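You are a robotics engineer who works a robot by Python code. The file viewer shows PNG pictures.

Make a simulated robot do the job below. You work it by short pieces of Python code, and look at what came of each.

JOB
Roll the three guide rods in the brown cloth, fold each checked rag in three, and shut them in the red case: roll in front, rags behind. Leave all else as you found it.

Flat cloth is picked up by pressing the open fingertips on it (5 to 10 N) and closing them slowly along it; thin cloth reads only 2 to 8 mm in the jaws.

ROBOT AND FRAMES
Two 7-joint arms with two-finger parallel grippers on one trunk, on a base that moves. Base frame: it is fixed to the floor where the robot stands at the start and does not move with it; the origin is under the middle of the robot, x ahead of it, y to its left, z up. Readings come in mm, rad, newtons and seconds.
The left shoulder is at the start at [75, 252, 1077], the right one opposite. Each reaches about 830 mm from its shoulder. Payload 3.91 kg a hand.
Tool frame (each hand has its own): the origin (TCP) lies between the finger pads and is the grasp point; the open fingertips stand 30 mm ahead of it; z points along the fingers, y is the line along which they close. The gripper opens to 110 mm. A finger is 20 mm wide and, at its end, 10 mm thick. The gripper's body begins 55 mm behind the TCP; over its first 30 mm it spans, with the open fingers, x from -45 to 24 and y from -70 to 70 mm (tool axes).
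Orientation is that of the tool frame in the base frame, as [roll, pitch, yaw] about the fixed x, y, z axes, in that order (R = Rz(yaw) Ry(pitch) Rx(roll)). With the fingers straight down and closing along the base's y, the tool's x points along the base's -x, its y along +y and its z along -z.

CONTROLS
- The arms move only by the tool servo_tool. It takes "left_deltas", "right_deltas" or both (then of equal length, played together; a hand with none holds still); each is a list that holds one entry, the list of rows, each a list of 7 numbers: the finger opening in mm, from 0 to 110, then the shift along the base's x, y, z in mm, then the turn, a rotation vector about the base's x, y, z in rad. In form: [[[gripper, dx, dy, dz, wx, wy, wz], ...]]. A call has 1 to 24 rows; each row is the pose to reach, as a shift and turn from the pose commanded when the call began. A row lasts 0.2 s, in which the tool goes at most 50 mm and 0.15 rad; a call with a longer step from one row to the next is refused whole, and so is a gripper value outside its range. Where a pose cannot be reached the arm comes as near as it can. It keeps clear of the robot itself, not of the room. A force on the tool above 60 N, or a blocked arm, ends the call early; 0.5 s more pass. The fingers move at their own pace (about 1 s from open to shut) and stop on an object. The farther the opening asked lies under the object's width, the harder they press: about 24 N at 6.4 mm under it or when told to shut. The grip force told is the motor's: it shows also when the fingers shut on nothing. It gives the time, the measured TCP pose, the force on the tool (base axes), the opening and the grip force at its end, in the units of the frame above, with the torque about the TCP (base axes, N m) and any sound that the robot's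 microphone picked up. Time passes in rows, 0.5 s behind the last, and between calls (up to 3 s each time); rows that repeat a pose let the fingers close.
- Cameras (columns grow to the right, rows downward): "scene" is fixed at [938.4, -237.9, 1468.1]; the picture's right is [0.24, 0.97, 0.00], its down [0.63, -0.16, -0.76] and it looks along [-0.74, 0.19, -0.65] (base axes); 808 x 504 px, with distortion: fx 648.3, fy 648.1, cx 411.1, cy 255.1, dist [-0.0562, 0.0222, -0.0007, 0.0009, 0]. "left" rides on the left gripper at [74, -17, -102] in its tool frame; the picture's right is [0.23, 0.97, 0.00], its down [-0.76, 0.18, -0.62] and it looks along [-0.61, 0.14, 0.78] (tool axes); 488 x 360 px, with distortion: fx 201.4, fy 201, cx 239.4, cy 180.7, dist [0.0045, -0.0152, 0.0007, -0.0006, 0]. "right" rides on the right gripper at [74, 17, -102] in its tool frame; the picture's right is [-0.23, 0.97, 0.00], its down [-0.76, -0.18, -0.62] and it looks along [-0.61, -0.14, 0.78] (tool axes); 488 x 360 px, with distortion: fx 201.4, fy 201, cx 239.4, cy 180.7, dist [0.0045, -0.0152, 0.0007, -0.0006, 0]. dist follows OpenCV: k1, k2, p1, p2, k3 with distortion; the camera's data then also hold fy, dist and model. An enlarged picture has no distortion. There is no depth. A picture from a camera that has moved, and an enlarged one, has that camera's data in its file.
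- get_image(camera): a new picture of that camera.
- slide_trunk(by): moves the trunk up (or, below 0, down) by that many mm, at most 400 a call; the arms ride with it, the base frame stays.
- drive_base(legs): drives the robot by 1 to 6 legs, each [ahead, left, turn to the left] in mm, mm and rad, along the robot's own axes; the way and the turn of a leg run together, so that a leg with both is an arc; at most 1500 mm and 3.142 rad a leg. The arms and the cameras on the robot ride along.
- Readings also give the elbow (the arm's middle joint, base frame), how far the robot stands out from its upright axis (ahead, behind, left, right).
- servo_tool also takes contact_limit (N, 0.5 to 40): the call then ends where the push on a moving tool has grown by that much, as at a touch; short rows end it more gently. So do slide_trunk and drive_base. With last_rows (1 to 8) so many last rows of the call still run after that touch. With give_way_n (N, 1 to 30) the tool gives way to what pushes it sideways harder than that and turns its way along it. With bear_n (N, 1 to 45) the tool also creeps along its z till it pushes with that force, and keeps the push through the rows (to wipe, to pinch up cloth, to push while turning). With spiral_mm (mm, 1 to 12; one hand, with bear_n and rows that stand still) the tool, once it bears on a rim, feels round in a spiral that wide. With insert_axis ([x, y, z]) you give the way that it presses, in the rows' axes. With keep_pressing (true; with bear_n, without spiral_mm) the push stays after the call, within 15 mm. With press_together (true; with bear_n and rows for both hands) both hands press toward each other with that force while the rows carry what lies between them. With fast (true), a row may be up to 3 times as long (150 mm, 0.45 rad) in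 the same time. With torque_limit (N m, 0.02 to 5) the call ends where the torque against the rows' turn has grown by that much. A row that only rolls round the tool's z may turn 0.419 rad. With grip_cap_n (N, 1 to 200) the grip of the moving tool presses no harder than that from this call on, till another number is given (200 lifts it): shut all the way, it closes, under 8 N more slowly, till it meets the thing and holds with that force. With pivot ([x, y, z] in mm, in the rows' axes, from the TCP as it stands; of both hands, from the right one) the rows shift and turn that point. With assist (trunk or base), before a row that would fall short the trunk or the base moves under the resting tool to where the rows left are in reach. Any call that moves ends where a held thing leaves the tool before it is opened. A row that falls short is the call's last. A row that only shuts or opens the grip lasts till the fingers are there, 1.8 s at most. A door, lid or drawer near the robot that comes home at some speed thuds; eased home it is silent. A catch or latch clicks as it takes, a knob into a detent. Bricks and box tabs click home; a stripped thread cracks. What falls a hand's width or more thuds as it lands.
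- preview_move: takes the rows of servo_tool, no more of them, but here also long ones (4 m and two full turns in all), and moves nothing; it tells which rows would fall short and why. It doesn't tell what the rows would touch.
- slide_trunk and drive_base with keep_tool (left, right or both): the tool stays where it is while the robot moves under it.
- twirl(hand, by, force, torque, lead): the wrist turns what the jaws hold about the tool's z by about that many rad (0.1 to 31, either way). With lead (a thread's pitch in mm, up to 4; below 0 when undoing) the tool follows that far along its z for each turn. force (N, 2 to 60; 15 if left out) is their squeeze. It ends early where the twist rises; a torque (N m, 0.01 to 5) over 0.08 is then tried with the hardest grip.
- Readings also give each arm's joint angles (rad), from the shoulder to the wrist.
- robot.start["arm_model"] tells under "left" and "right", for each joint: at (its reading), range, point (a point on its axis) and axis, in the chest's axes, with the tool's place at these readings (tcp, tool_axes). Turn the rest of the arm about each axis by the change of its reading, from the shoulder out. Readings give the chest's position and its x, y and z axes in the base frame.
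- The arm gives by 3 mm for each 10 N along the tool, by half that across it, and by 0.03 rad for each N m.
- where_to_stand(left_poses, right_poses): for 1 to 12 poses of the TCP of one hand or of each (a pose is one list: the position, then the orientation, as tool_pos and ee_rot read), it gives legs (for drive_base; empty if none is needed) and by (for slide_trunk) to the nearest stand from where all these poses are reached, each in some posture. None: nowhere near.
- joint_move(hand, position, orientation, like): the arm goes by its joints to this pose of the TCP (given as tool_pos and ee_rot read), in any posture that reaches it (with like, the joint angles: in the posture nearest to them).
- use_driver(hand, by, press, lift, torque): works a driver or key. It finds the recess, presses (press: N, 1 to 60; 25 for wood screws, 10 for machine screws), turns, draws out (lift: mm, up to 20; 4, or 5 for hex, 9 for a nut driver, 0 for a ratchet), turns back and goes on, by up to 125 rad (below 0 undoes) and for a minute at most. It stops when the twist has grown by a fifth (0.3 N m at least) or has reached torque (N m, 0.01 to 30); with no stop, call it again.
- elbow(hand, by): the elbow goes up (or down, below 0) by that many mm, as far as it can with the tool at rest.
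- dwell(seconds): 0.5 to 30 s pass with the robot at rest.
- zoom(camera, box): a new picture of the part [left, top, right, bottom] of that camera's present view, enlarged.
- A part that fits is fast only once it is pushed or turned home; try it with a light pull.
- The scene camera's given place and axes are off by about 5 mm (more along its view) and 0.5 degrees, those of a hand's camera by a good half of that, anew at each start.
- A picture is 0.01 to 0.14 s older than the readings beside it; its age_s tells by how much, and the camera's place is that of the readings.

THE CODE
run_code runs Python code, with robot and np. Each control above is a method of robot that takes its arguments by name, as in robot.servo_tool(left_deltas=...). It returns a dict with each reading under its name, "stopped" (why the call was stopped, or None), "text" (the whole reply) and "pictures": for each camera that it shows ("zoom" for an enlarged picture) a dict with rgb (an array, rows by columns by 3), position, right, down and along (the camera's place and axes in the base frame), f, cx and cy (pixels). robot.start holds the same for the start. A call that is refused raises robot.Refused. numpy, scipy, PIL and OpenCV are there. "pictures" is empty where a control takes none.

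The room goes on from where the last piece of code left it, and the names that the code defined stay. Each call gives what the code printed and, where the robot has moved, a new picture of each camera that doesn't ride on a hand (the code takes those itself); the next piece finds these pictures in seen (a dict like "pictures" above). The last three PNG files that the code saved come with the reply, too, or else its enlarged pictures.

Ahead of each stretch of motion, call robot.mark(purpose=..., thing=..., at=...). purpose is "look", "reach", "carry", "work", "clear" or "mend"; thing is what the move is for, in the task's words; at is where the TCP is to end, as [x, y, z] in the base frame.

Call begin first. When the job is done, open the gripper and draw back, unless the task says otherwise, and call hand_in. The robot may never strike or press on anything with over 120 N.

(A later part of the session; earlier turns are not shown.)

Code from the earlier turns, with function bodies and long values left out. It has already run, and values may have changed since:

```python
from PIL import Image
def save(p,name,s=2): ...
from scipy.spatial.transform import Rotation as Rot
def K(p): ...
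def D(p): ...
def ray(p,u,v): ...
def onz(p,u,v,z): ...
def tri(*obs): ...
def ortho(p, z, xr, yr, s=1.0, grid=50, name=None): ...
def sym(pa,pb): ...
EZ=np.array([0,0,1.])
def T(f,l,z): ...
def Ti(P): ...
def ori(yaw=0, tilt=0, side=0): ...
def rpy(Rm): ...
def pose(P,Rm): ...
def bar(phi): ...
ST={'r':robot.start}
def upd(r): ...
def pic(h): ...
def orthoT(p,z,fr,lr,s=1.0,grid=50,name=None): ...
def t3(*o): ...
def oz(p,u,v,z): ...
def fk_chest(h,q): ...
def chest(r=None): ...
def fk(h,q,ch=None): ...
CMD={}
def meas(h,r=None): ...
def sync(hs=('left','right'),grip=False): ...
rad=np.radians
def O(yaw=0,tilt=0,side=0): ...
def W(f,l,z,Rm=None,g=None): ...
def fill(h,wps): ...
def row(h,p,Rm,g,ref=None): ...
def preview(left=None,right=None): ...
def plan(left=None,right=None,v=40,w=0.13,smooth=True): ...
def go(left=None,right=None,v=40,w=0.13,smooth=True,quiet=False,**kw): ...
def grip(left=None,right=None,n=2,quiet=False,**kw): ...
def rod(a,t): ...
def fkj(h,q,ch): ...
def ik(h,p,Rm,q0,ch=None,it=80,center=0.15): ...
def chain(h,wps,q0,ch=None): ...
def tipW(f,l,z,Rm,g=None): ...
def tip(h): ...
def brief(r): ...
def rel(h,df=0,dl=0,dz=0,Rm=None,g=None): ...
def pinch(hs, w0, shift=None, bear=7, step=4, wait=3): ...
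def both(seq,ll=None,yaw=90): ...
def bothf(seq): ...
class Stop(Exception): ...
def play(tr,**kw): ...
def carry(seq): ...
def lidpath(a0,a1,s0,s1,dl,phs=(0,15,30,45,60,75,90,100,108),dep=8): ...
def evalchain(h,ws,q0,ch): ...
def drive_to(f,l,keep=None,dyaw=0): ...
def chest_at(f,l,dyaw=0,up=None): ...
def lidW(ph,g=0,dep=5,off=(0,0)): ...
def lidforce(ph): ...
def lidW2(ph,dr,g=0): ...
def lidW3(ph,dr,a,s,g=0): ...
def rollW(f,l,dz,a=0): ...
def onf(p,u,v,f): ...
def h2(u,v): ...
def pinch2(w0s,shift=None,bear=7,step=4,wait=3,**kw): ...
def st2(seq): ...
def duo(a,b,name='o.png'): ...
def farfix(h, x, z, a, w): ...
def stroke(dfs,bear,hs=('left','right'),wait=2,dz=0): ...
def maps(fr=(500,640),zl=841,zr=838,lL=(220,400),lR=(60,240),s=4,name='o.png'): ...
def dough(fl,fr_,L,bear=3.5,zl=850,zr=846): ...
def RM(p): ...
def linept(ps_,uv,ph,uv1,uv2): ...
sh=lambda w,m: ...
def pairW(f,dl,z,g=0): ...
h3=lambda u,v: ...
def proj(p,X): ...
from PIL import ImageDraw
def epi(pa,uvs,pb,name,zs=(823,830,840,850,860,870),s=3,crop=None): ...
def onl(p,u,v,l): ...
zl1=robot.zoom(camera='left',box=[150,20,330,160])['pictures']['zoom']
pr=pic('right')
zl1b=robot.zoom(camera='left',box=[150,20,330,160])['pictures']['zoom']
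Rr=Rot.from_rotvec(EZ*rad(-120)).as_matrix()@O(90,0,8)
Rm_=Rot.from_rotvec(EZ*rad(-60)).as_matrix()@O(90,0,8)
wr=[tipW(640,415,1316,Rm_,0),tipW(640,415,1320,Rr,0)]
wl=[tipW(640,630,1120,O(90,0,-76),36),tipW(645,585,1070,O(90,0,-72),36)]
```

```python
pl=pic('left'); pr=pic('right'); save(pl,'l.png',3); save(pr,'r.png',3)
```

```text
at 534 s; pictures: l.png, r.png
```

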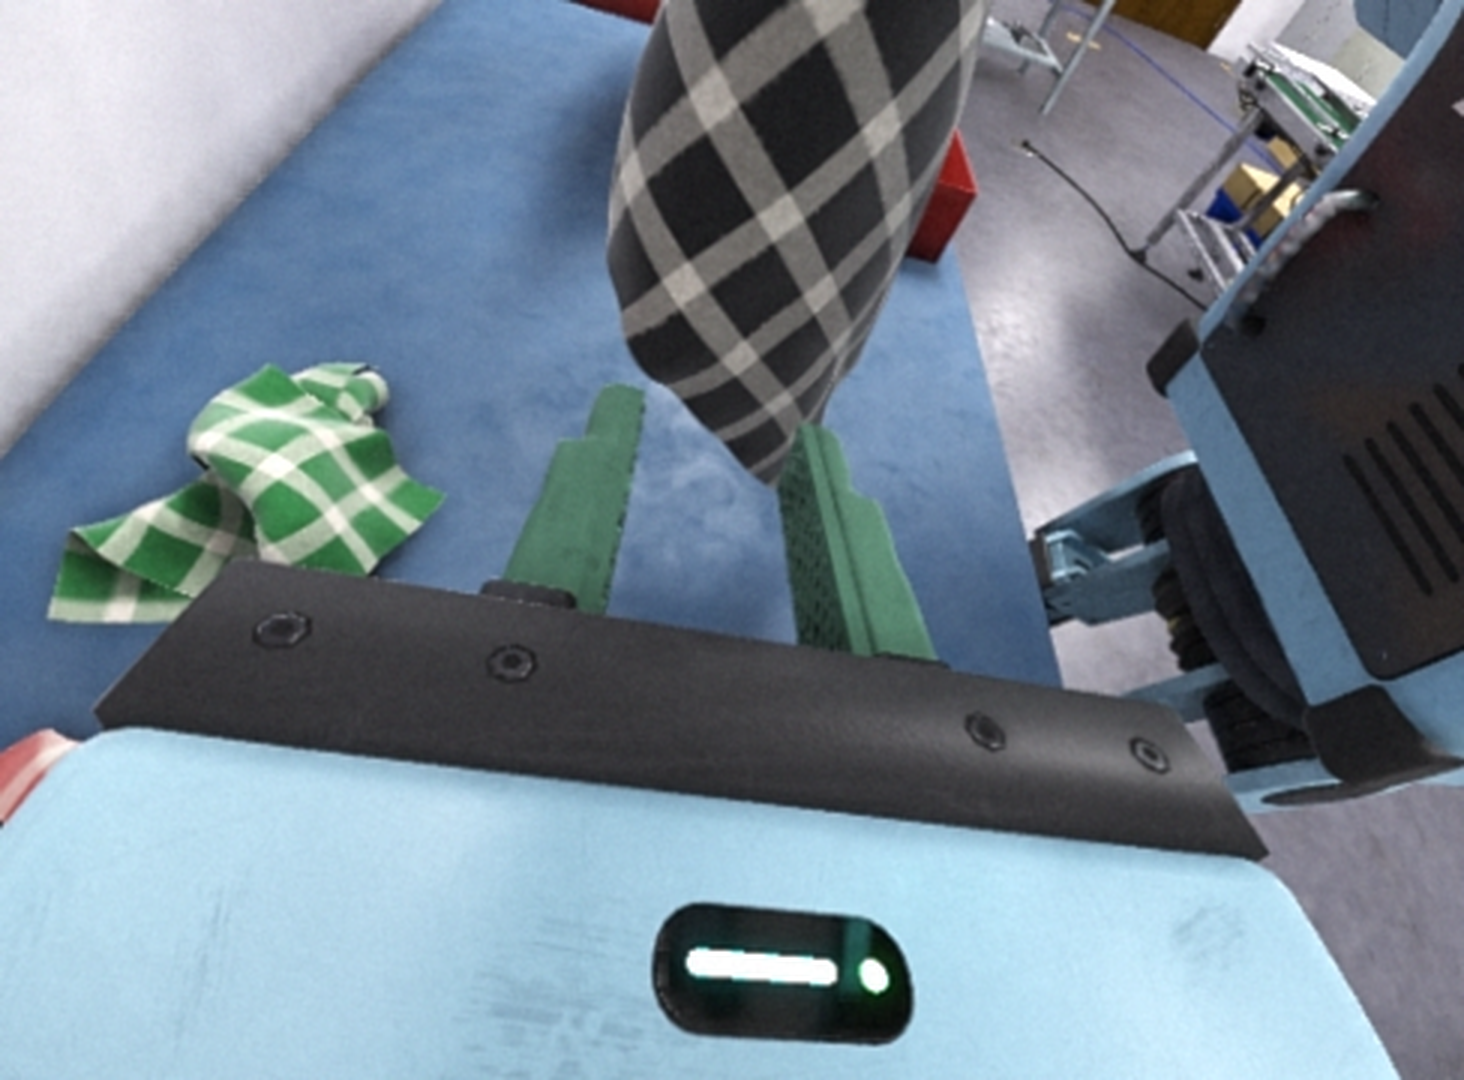

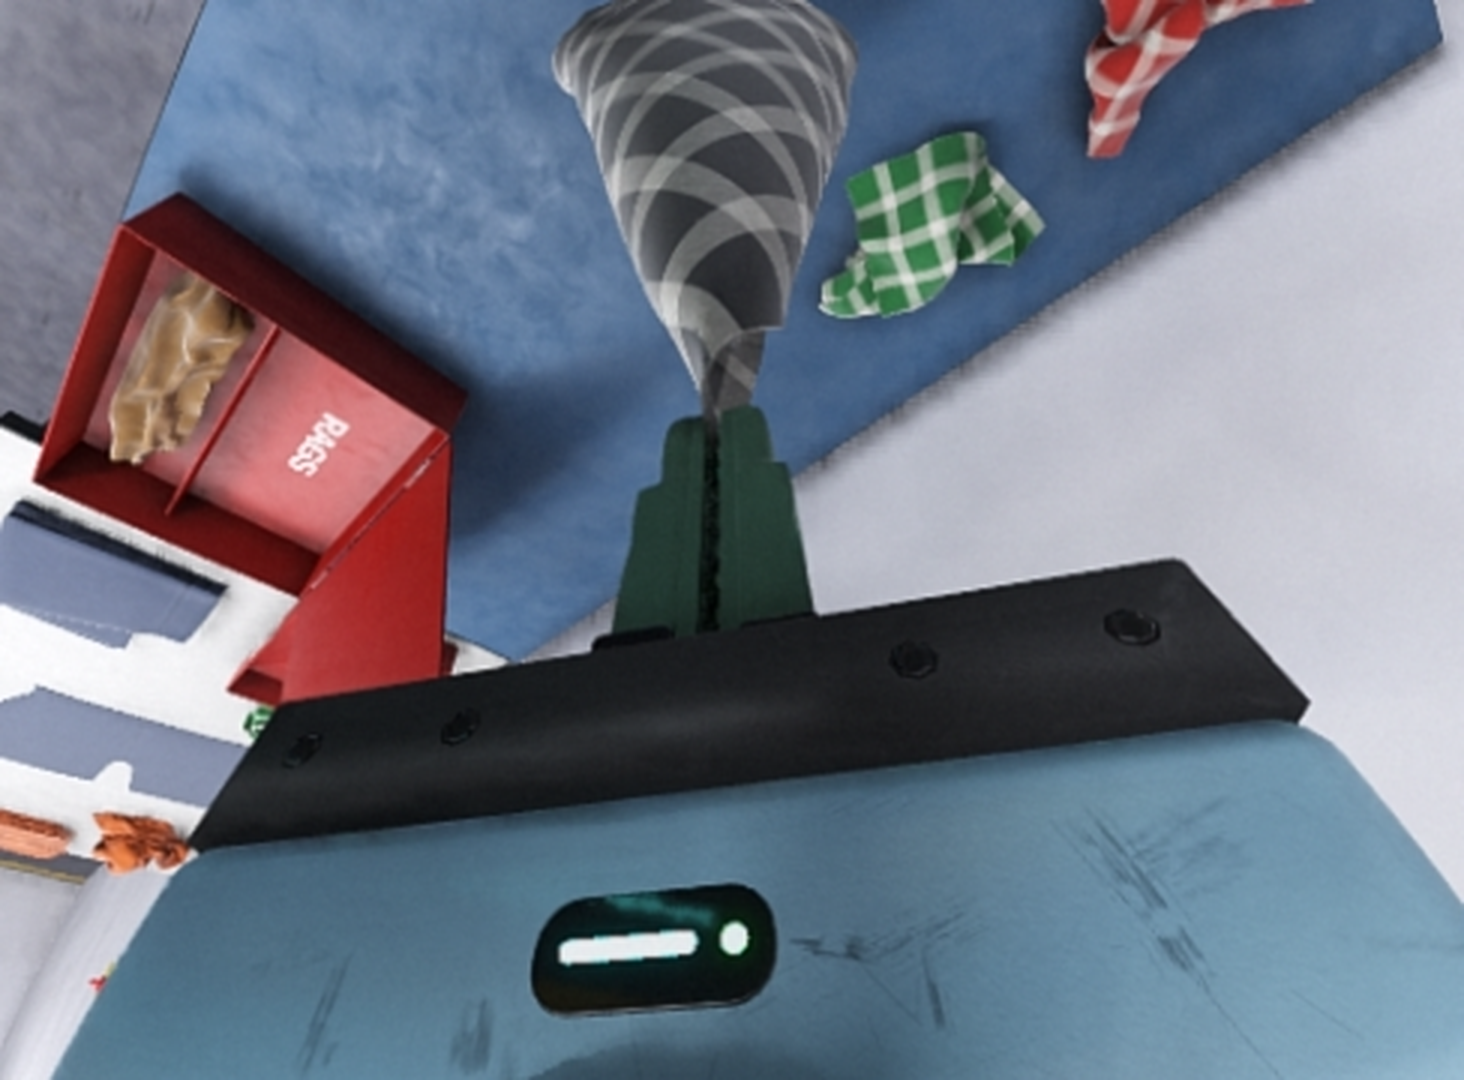

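```python
robot.mark(purpose='mend',thing='black checked rag turned too far',at=T(640,415,1350).tolist())
Rz_=lambda a: Rot.from_rotvec(EZ*rad(a)).as_matrix()
r=go(right=[tipW(640,415,1320,Rz_(-70)@O(90,0,12),0)],w=0.11)
r=upd(robot.dwell(seconds=1.0))
pl=pic('left'); pr=pic('right'); save(pl,'l.png',3); save(pr,'r.png',2)
```

```text
t=535.9 left: T[ 645.   612.9 1079.1] tip[ 644.9  584.4 1069.8] w=36.2 g=0.0 F=[-0.8  0.6  1.6] q=[1.08, 1.08, -1.08, 1.8, -0.68, 0.94, -1.37] el=[ 385.  958. 1155.]
   right: T[ 634.5  411.8 1349.2] tip[ 640.5  413.9 1319.9] w=1.9 g=24.2 F=[ 0.1  0.2 -0.6] q=[2.44, 0.24, -1.65, 1.47, 2.08, -1.6, 0.88] el=[ 479.  121. 1466.]
at 538 s; pictures: scene, l.png, r.png
```

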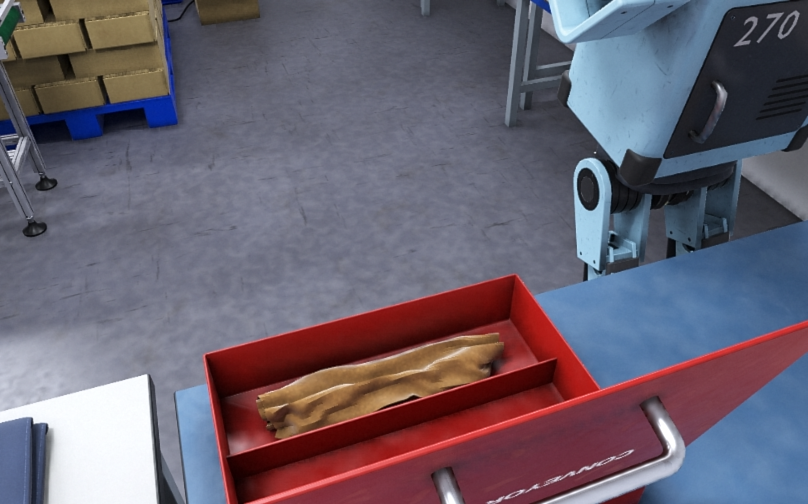

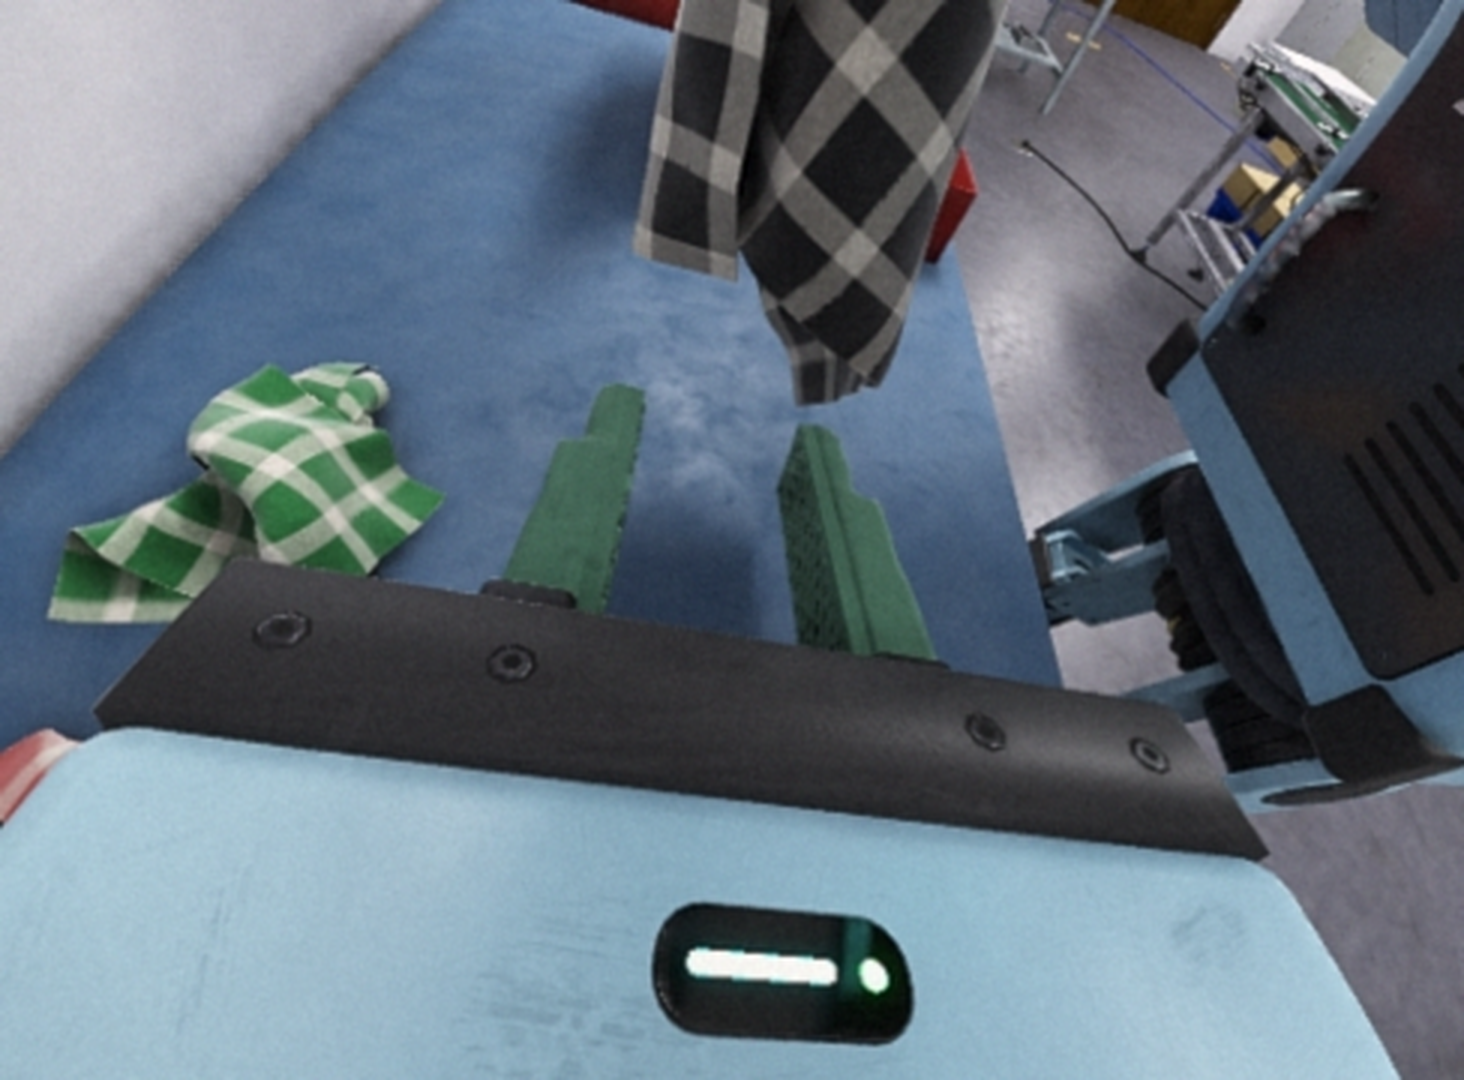

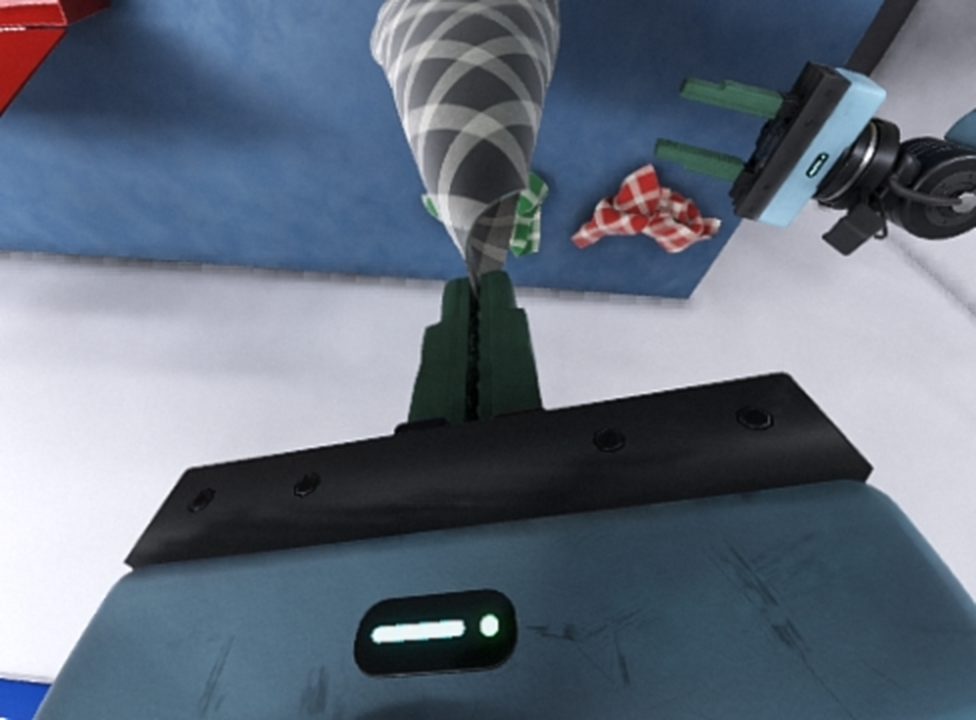

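```python
zl2=robot.zoom(camera='left',box=[170,10,330,140])['pictures']['zoom']; save(zl2,'z.png',3)
def moved(p,ang,c0,c1):
    q=dict(p); Rz=Rz_(ang); q['position']=(Rz@(np.array(p['position'])-T(*c0))+T(*c1)).tolist()
    for k in ('right','down','along'): q[k]=(Rz@np.array(p[k])).tolist()
    return q
zq=moved(zl1,-70,(640.3,413.8,1312.2),(640.5,413.9,1319.9))
print(t3((zq,(423-0)/800*488,495/590*360),(pl,*h3(737,280))))
for nm,uv in dict(B=(737,280),b2=(640,255),st=(700,272),e1=(740,180),e2=(765,20)).items(): print(nm,[onl(pl,*h3(*uv),l).tolist() for l in (420,440,460,480)])
```

```text
(array([ 640.2,  464.4, 1037.8]), [1.8, 1.8])
B [[635.1, 420.0, 1011.5], [637.1, 440.0, 1024.2], [639.1, 460.0, 1036.8], [641.1, 480.0, 1049.5]]
b2 [[682.3, 420.0, 1012.2], [680.8, 440.0, 1024.8], [679.3, 460.0, 1037.5], [677.8, 480.0, 1050.1]]
st [[653.2, 420.0, 1011.0], [653.9, 440.0, 1023.7], [654.5, 460.0, 1036.4], [655.2, 480.0, 1049.1]]
e1 [[644.7, 420.0, 1056.4], [646.0, 440.0, 1065.8], [647.3, 460.0, 1075.1], [648.6, 480.0, 1084.4]]
e2 [[649.1, 420.0, 1110.4], [650.1, 440.0, 1115.7], [651.0, 460.0, 1121.0], [652.0, 480.0, 1126.3]]
at 541 s; pictures: z.png
```

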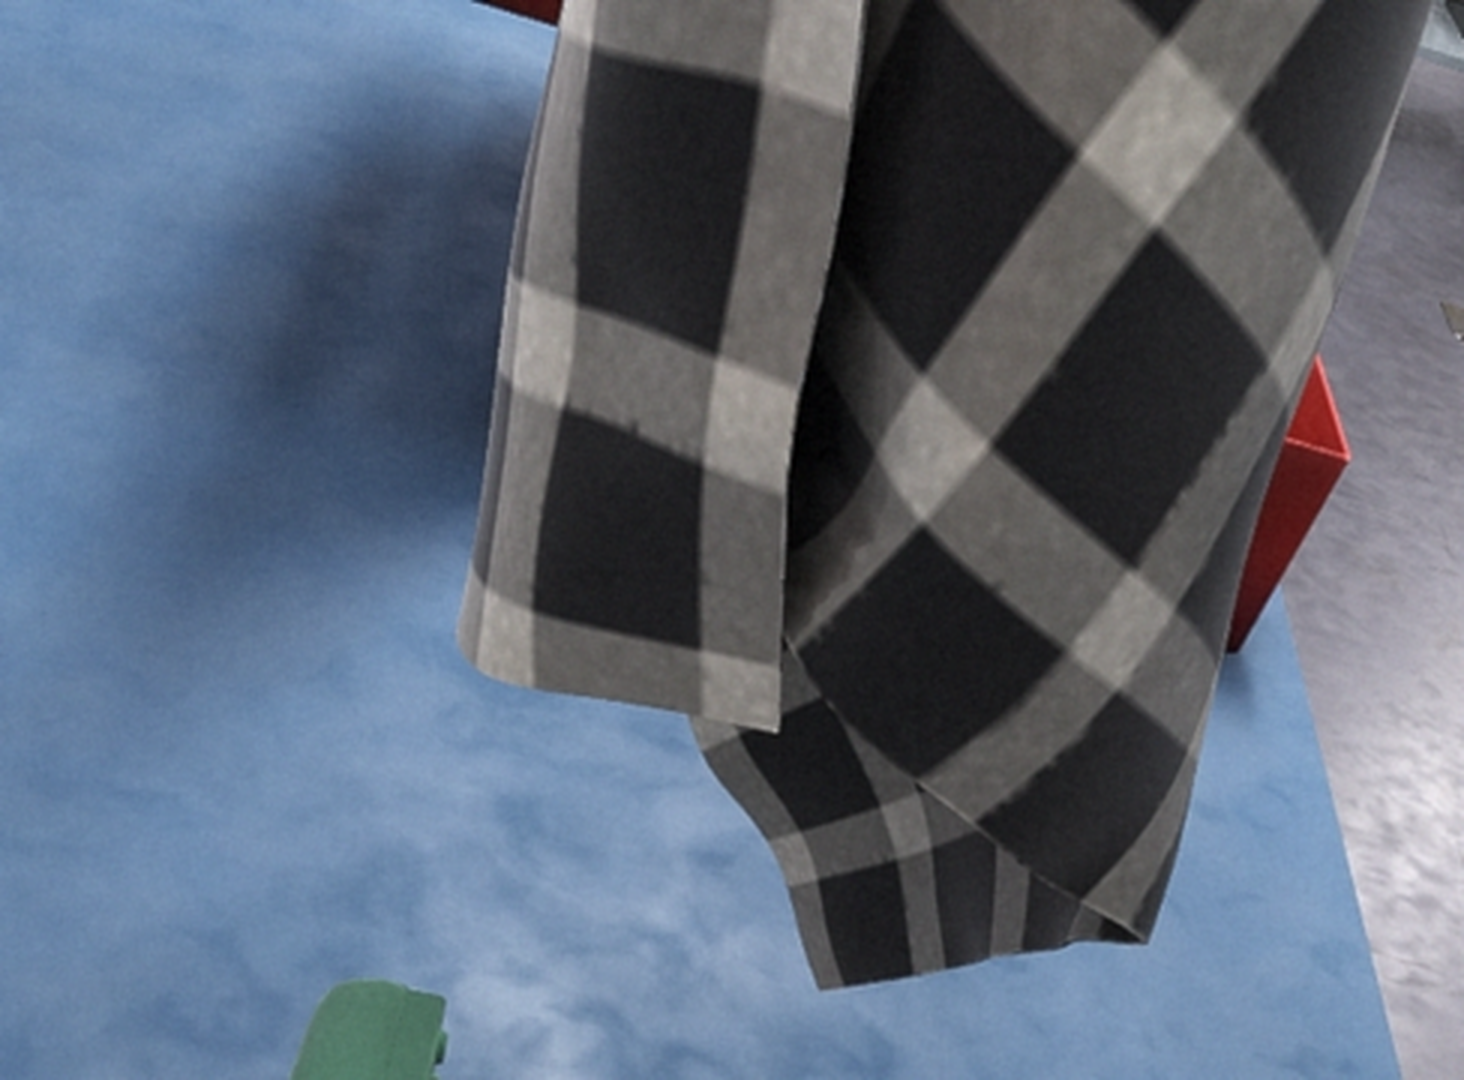

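```python
robot.mark(purpose='reach',thing='second corner of the black checked rag',at=T(650,475,1052).tolist())
def Hh(az,pitch):  # fingers point to azimuth az, pitched down by pitch; camera on top; jaws close horizontally
    return Rz_(az+90)@O(90,0,-(90-pitch))
RH=Hh(-60,15); ax=Ti(RH[:,2]); cy=Ti(RH[:,1]); print(ax,cy,Ti(RH[:,0]))
B=np.array([640.,464,1047])
pre=B-55*ax+np.array([0.866,0.5,0])*15
ws=[tipW(*pre,RH,42)]
chain('left',ws+[tipW(*(pre+75*ax),RH,42)],ST['r']['left_joint angles']); preview(left=ws+[tipW(*(pre+75*ax),RH,42)])
r=go(left=ws,v=25)
zl3=robot.zoom(camera='left',box=[150,40,330,175])['pictures']['zoom']; save(zl3,'z.png',3)
pr=pic('right'); save(pr,'r.png',2)
```

```text
[ 0.48296291 -0.8365163  -0.25881905] [-8.66025404e-01 -5.00000000e-01 -1.35718959e-16] [ 0.12940952 -0.22414387  0.96592583]
   [ 612.  543. 1069.] [ 1.45  1.14 -1.75  2.29 -0.25 -0.16 -1.66] err 0 margin 0.23 [ 389.  968. 1203.]
   [ 648.  480. 1050.] [ 1.39  0.9  -1.69  2.13 -0.13 -0.25 -1.77] err 0 margin 0.38 [ 448.  918. 1172.]
every row is in reach
t=542.8 left: T[ 612.1  541.8 1069.4] tip[ 626.6  516.8 1061.6] w=42.1 g=0.1 F=[-1.1 -0.1  1.9] q=[1.77, 1.08, -2.12, 2.28, -0.87, -0.25, -0.96] el=[ 410.  959. 1246.]
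   right: T[ 634.6  411.8 1349. ] tip[ 640.5  413.9 1319.7] w=1.9 g=23.4 F=[ 0.2 -0.  -0.6] q=[2.43, 0.24, -1.65, 1.46, 2.08, -1.6, 0.88] el=[ 478.  123. 1467.]
at 543 s; pictures: scene, z.png, r.png
```

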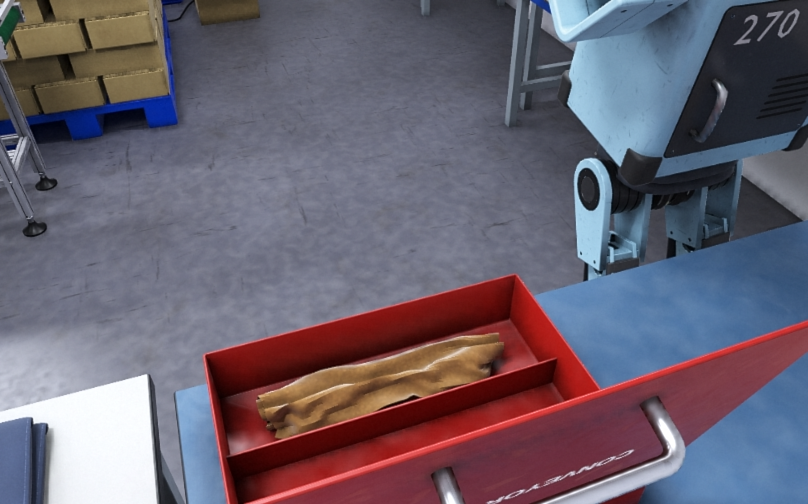

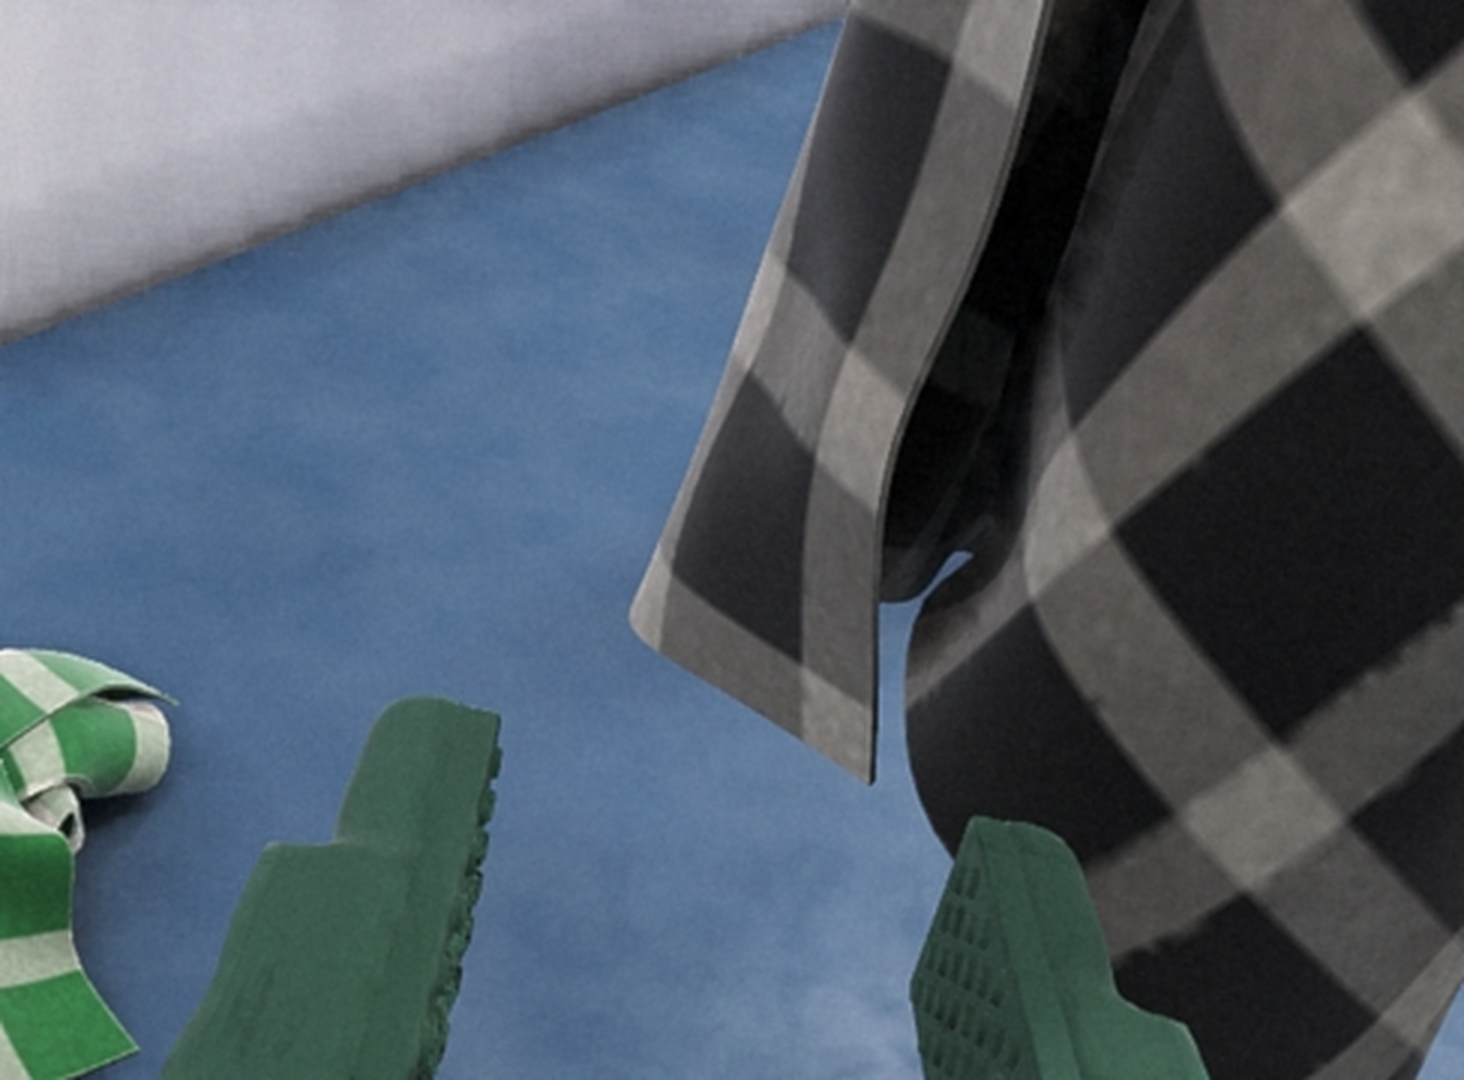

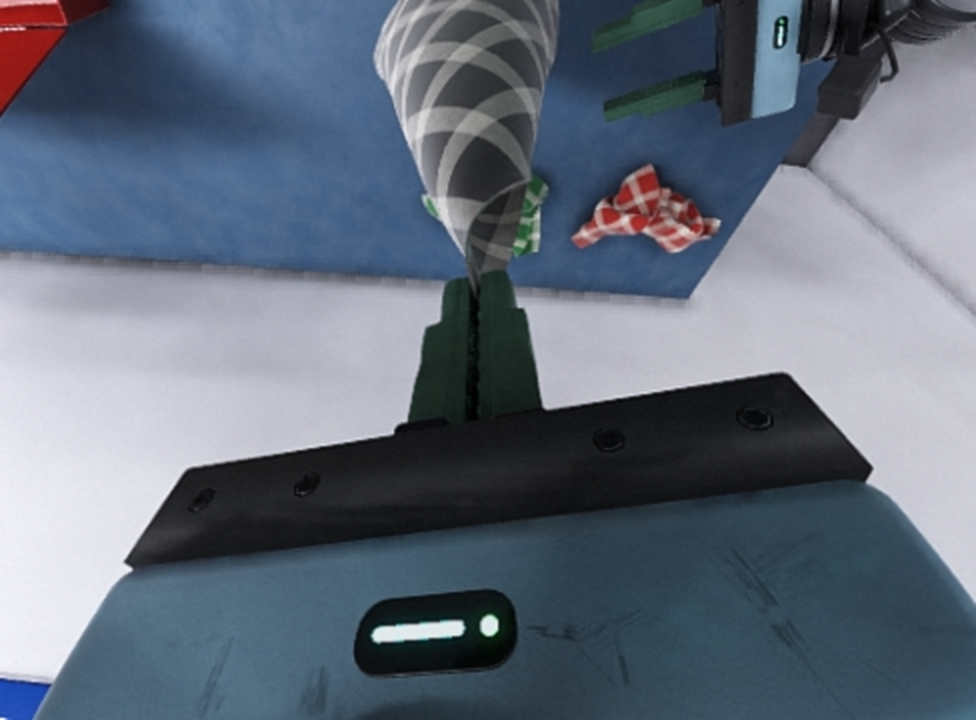

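```python
def totool(h,X):
    p,Rm=meas(h); return (Rm.T@(T(*X)-(p+30*Rm[:,2]))).round(1)
for nm,a,b in [('B',(778,730),(873,782)),('s1',(701,717),(802,738)),('s2',(533,688),(660,652)),('u1',(700,650),(803,666)),('u2',(783,492),(880,517)),('u3',(700,464),(815,452)),('u4',(716,360),(850,347)),('w1',(925,522),(1033,603)),('w2',(992,445),(1116,530)),('w3',(1158,228),(1365,325))]:
    X,e=t3((zl2,*h3(*a)),(zl3,*h3(*b))); print(nm,X,e,'tool',totool('left',X))
```

```text
B [ 628.   477.4 1046.3] [0.5, 0.5] tool [-5.9 18.4 37.6]
s1 [ 638.8  475.2 1044.3] [0.6, 0.6] tool [-5.9 10.2 45.2]
s2 [ 663.   469.3 1038.7] [0.7, 0.7] tool [-6.8 -7.8 63.2]
u1 [ 641.4  475.9 1054.2] [0.4, 0.4] tool [ 3.8  7.6 43.3]
u2 [ 636.8  480.7 1079.1] [0.1, 0.1] tool [26.2  9.3 30.6]
u3 [ 647.3  476.4 1078.4] [0.4, 0.4] tool [27.9  2.4 39.4]
u4 [ 648.1  473.7 1088.8] [0.1, 0.1] tool [38.7  3.1 39.4]
w1 [ 618.6  481.  1080. ] [0.3, 0.3] tool [24.6 24.9 21.3]
w2 [ 614.3  481.3 1090.7] [0.2, 0.2] tool [34.3 28.6 16.2]
w3 [ 604.1  475.4 1113.8] [0.5, 0.5] tool [56.5 40.5 10.2]
at 543 s; pictures: none, as the robot has not moved
```

```python
def tmove(h,d,g=None,Rm=None):
    p,R0,_=CMD[h]; return (p+R0@np.array(d,float),Rm,g)
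r=go(left=[tmove('left',(3,0.5,58),42)],v=10)
zl4=robot.zoom(camera='left',box=[150,60,330,195])['pictures']['zoom']; save(zl4,'z.png',3)
```

```text
t=544.9 left: T[ 639.6  492.2 1057.2] tip[ 654.   467.1 1049.4] w=42.1 g=0.1 F=[-1.   0.3  1.3] q=[1.75, 0.87, -2.12, 2.17, -0.77, -0.35, -0.98] el=[ 466.  915. 1245.]
   right: T[ 634.3  412.1 1349.2] tip[ 640.3  414.1 1319.9] w=1.9 g=23.6 F=[ 0.3 -0.  -0.4] q=[2.43, 0.24, -1.65, 1.46, 2.08, -1.6, 0.88] el=[ 478.  123. 1467.]
at 545 s; pictures: scene, z.png
```

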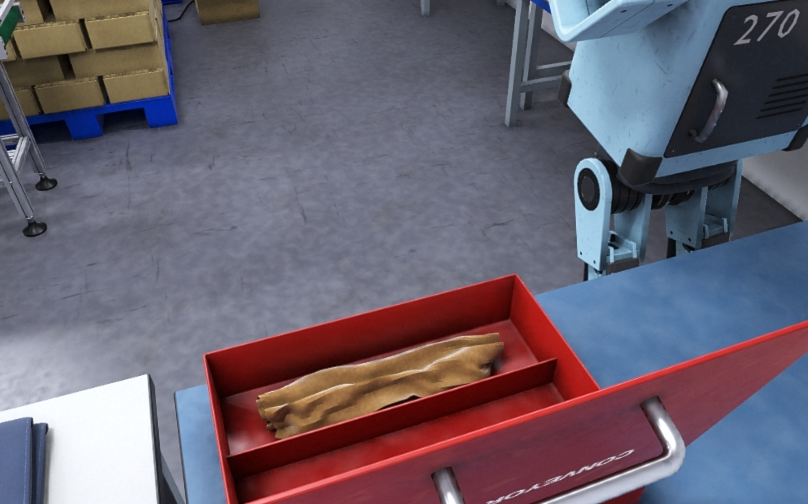

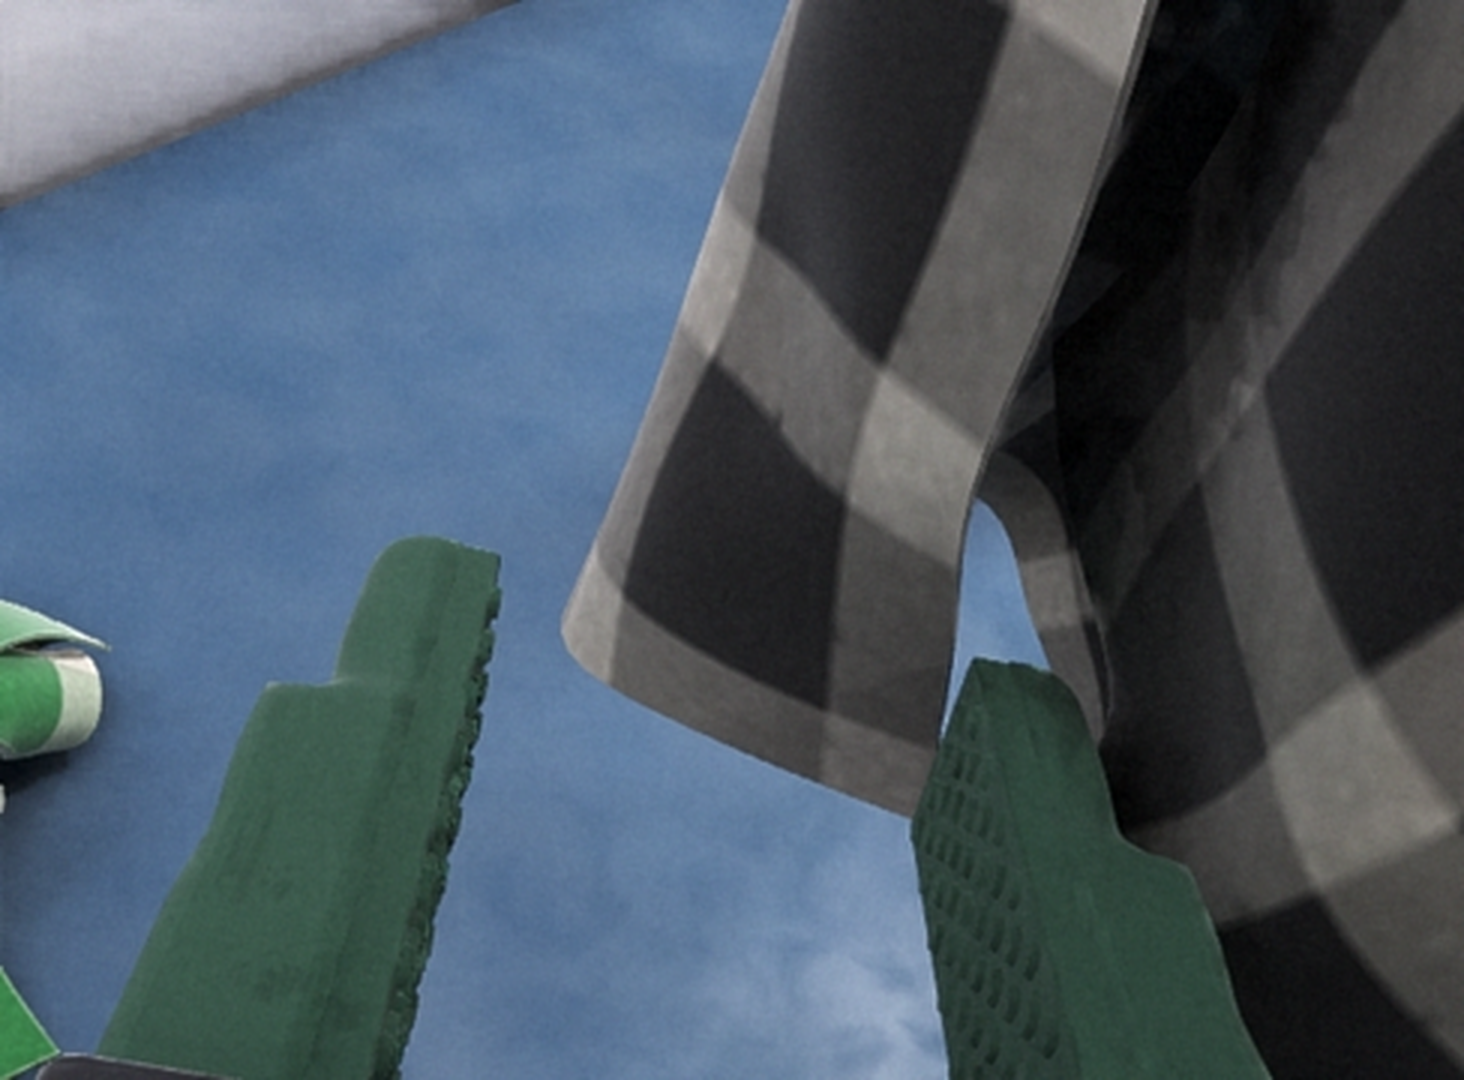

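```python
def shiftfit(p,X3,uv):
    A=np.zeros((3,3)); b=np.zeros(3)
    for X,(u,v) in zip(X3,uv):
        o,d=ray(p,*h3(u,v)); M=np.eye(3)-np.outer(d,d); A+=M; b+=M@(o-T(*X))
    return Ti(np.linalg.solve(A,b))
X3=[(638.8,475.2,1044.3),(663,469.3,1038.7),(641.4,475.9,1054.2),(636.8,480.7,1079.1),(647.3,476.4,1078.4),(648.1,473.7,1088.8)]
d=shiftfit(zl4,X3,[(825,783),(610,682),(829,712),(955,570),(847,495),(884,370)]); print(d)
for X in [(628,477.4,1046.3)]+X3: print(totool('left',np.array(X)+d))
zl4b=robot.zoom(camera='left',box=[150,60,330,195])['pictures']['zoom']; save(zl4b,'z.png',2)
```

```text
[ 4.17557078 -8.79149652  0.14631872]
[ -6.2  18.2 -11. ]
[-6.2  9.9 -3.4]
[-7.  -8.2 14.6]
[ 3.6  7.4 -5.3]
[ 26.    9.1 -18. ]
[27.7  2.2 -9.2]
[38.4  2.9 -9.2]
at 547 s; pictures: z.png
```

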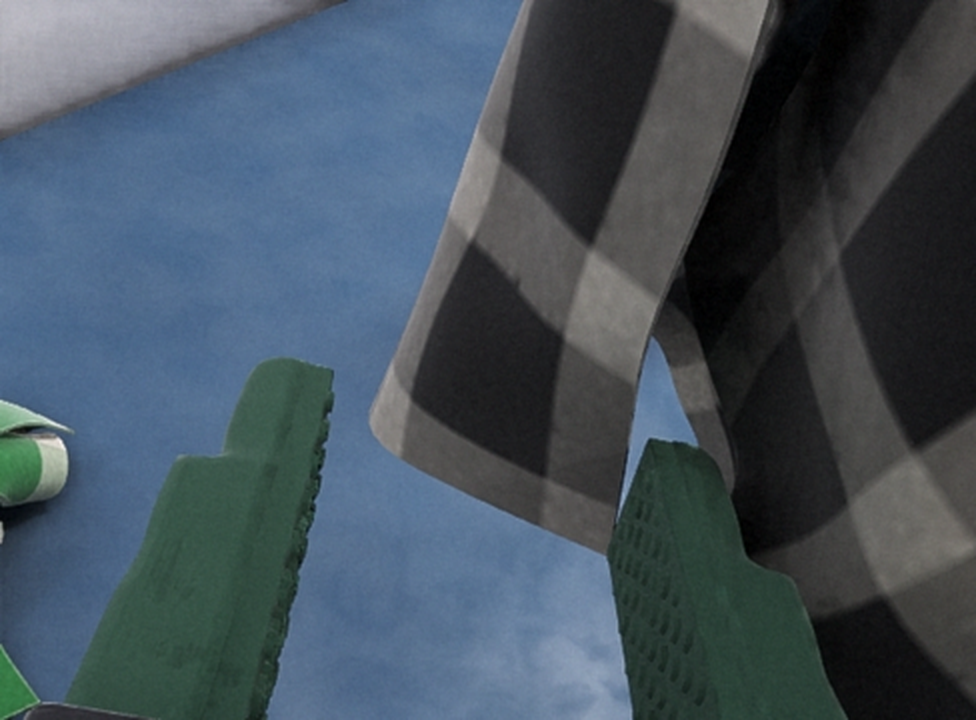

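```python
def fromtool(h,x):
    p,Rm=meas(h); return Ti(p+30*Rm[:,2]+Rm@np.array(x,float))
def overlay(p,pts,name,s=3,lines=()):
    im=Image.fromarray(p['rgb'].astype(np.uint8)); im=im.resize((im.width*s,im.height*s),Image.LANCZOS); d=ImageDraw.Draw(im)
    P=lambda X: tuple((c+0.5)*s for c in proj(p,X))
    for X,lab in pts:
        u,v=P(X); d.ellipse([u-3,v-3,u+3,v+3],fill='red'); d.text((u+5,v-4),lab,fill='yellow')
    for ln in lines: d.line([P(X) for X in ln],fill='cyan',width=1)
    im.save(name)
w=ST['r']['left_width']/2
pads=[[fromtool('left',x) for x in [(10,s*w,-30),(10,s*w,0),(-10,s*w,0),(-10,s*w,-30)]] for s in (1,-1)]
overlay(zl4b,[(np.array(X)+d,str(i)) for i,X in enumerate([(628,477.4,1046.3)]+X3)],'z.png',lines=pads)
```

```text
at 547 s; pictures: z.png
```

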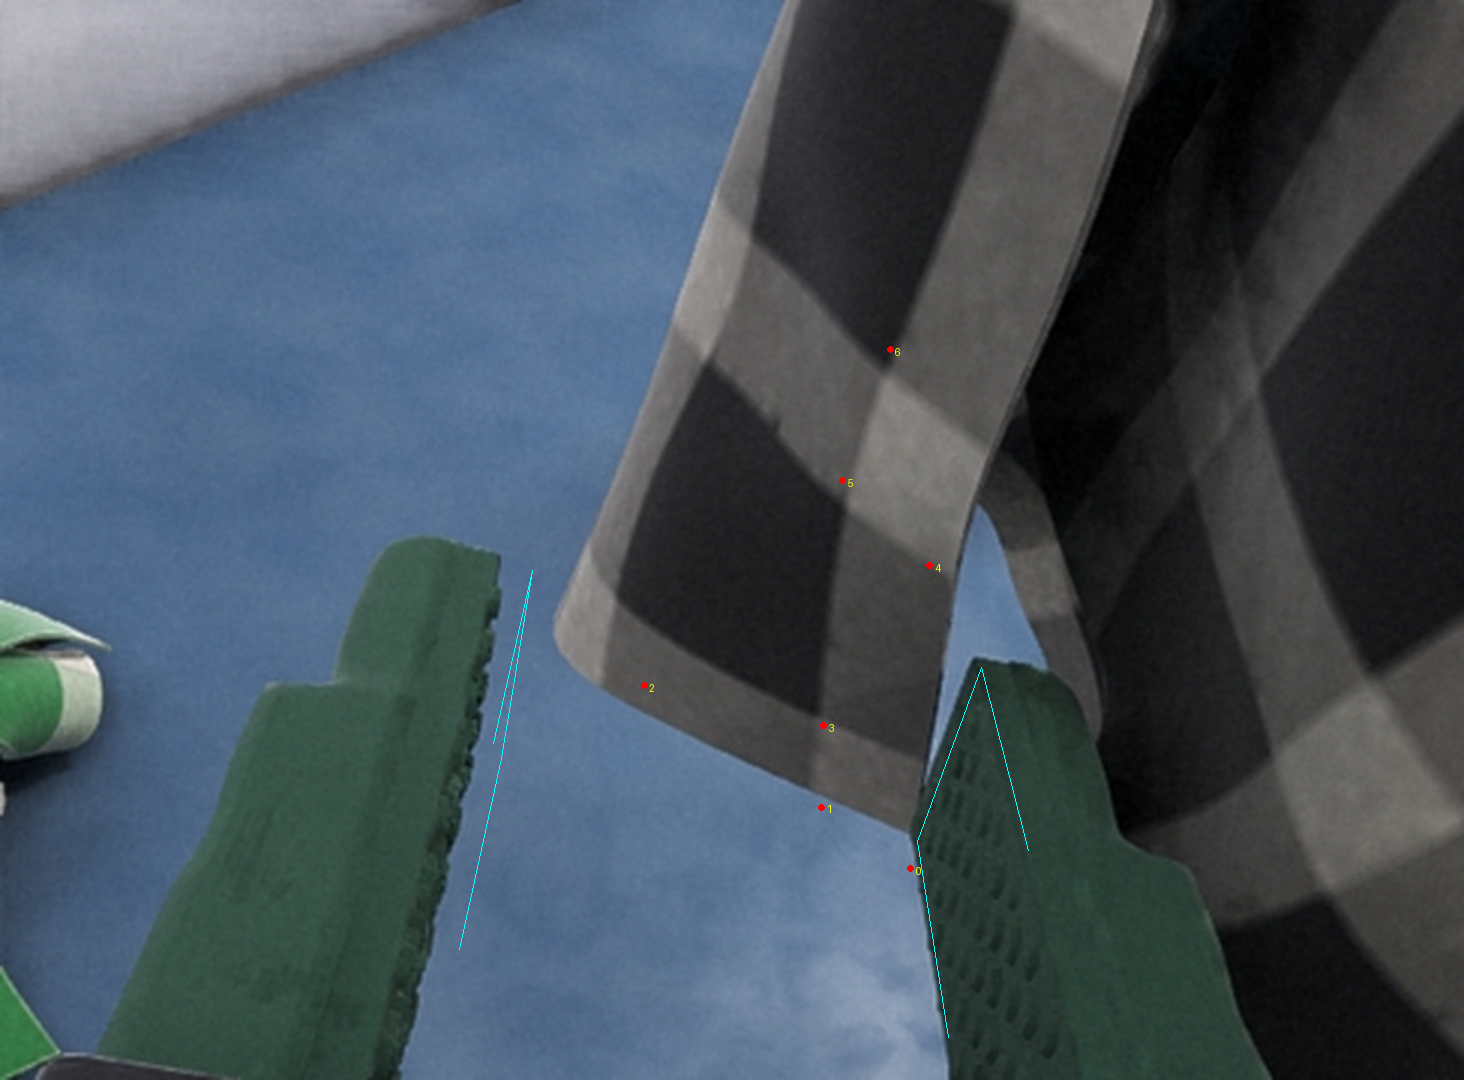

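```python
r=go(left=[tmove('left',(0,6,3),42),tmove('left',(0,7,18),42)],v=6)
zl5=robot.zoom(camera='left',box=[150,60,330,195])['pictures']['zoom']; save(zl5,'z.png',3)
```

```text
t=548.0 left: T[ 642.8  473.8 1052.2] tip[ 657.4  448.7 1044.4] w=42.1 g=0.0 F=[-1.2 -0.1  1.8] q=[1.77, 0.79, -2.15, 2.14, -0.75, -0.41, -0.98] el=[ 483.  896. 1248.]
   right: T[ 634.6  411.9 1349. ] tip[ 640.6  414.  1319.7] w=1.9 g=24.0 F=[ 0.6 -0.2 -0.5] q=[2.43, 0.24, -1.65, 1.46, 2.08, -1.6, 0.88] el=[ 478.  123. 1467.]
at 548 s; pictures: scene, z.png
```

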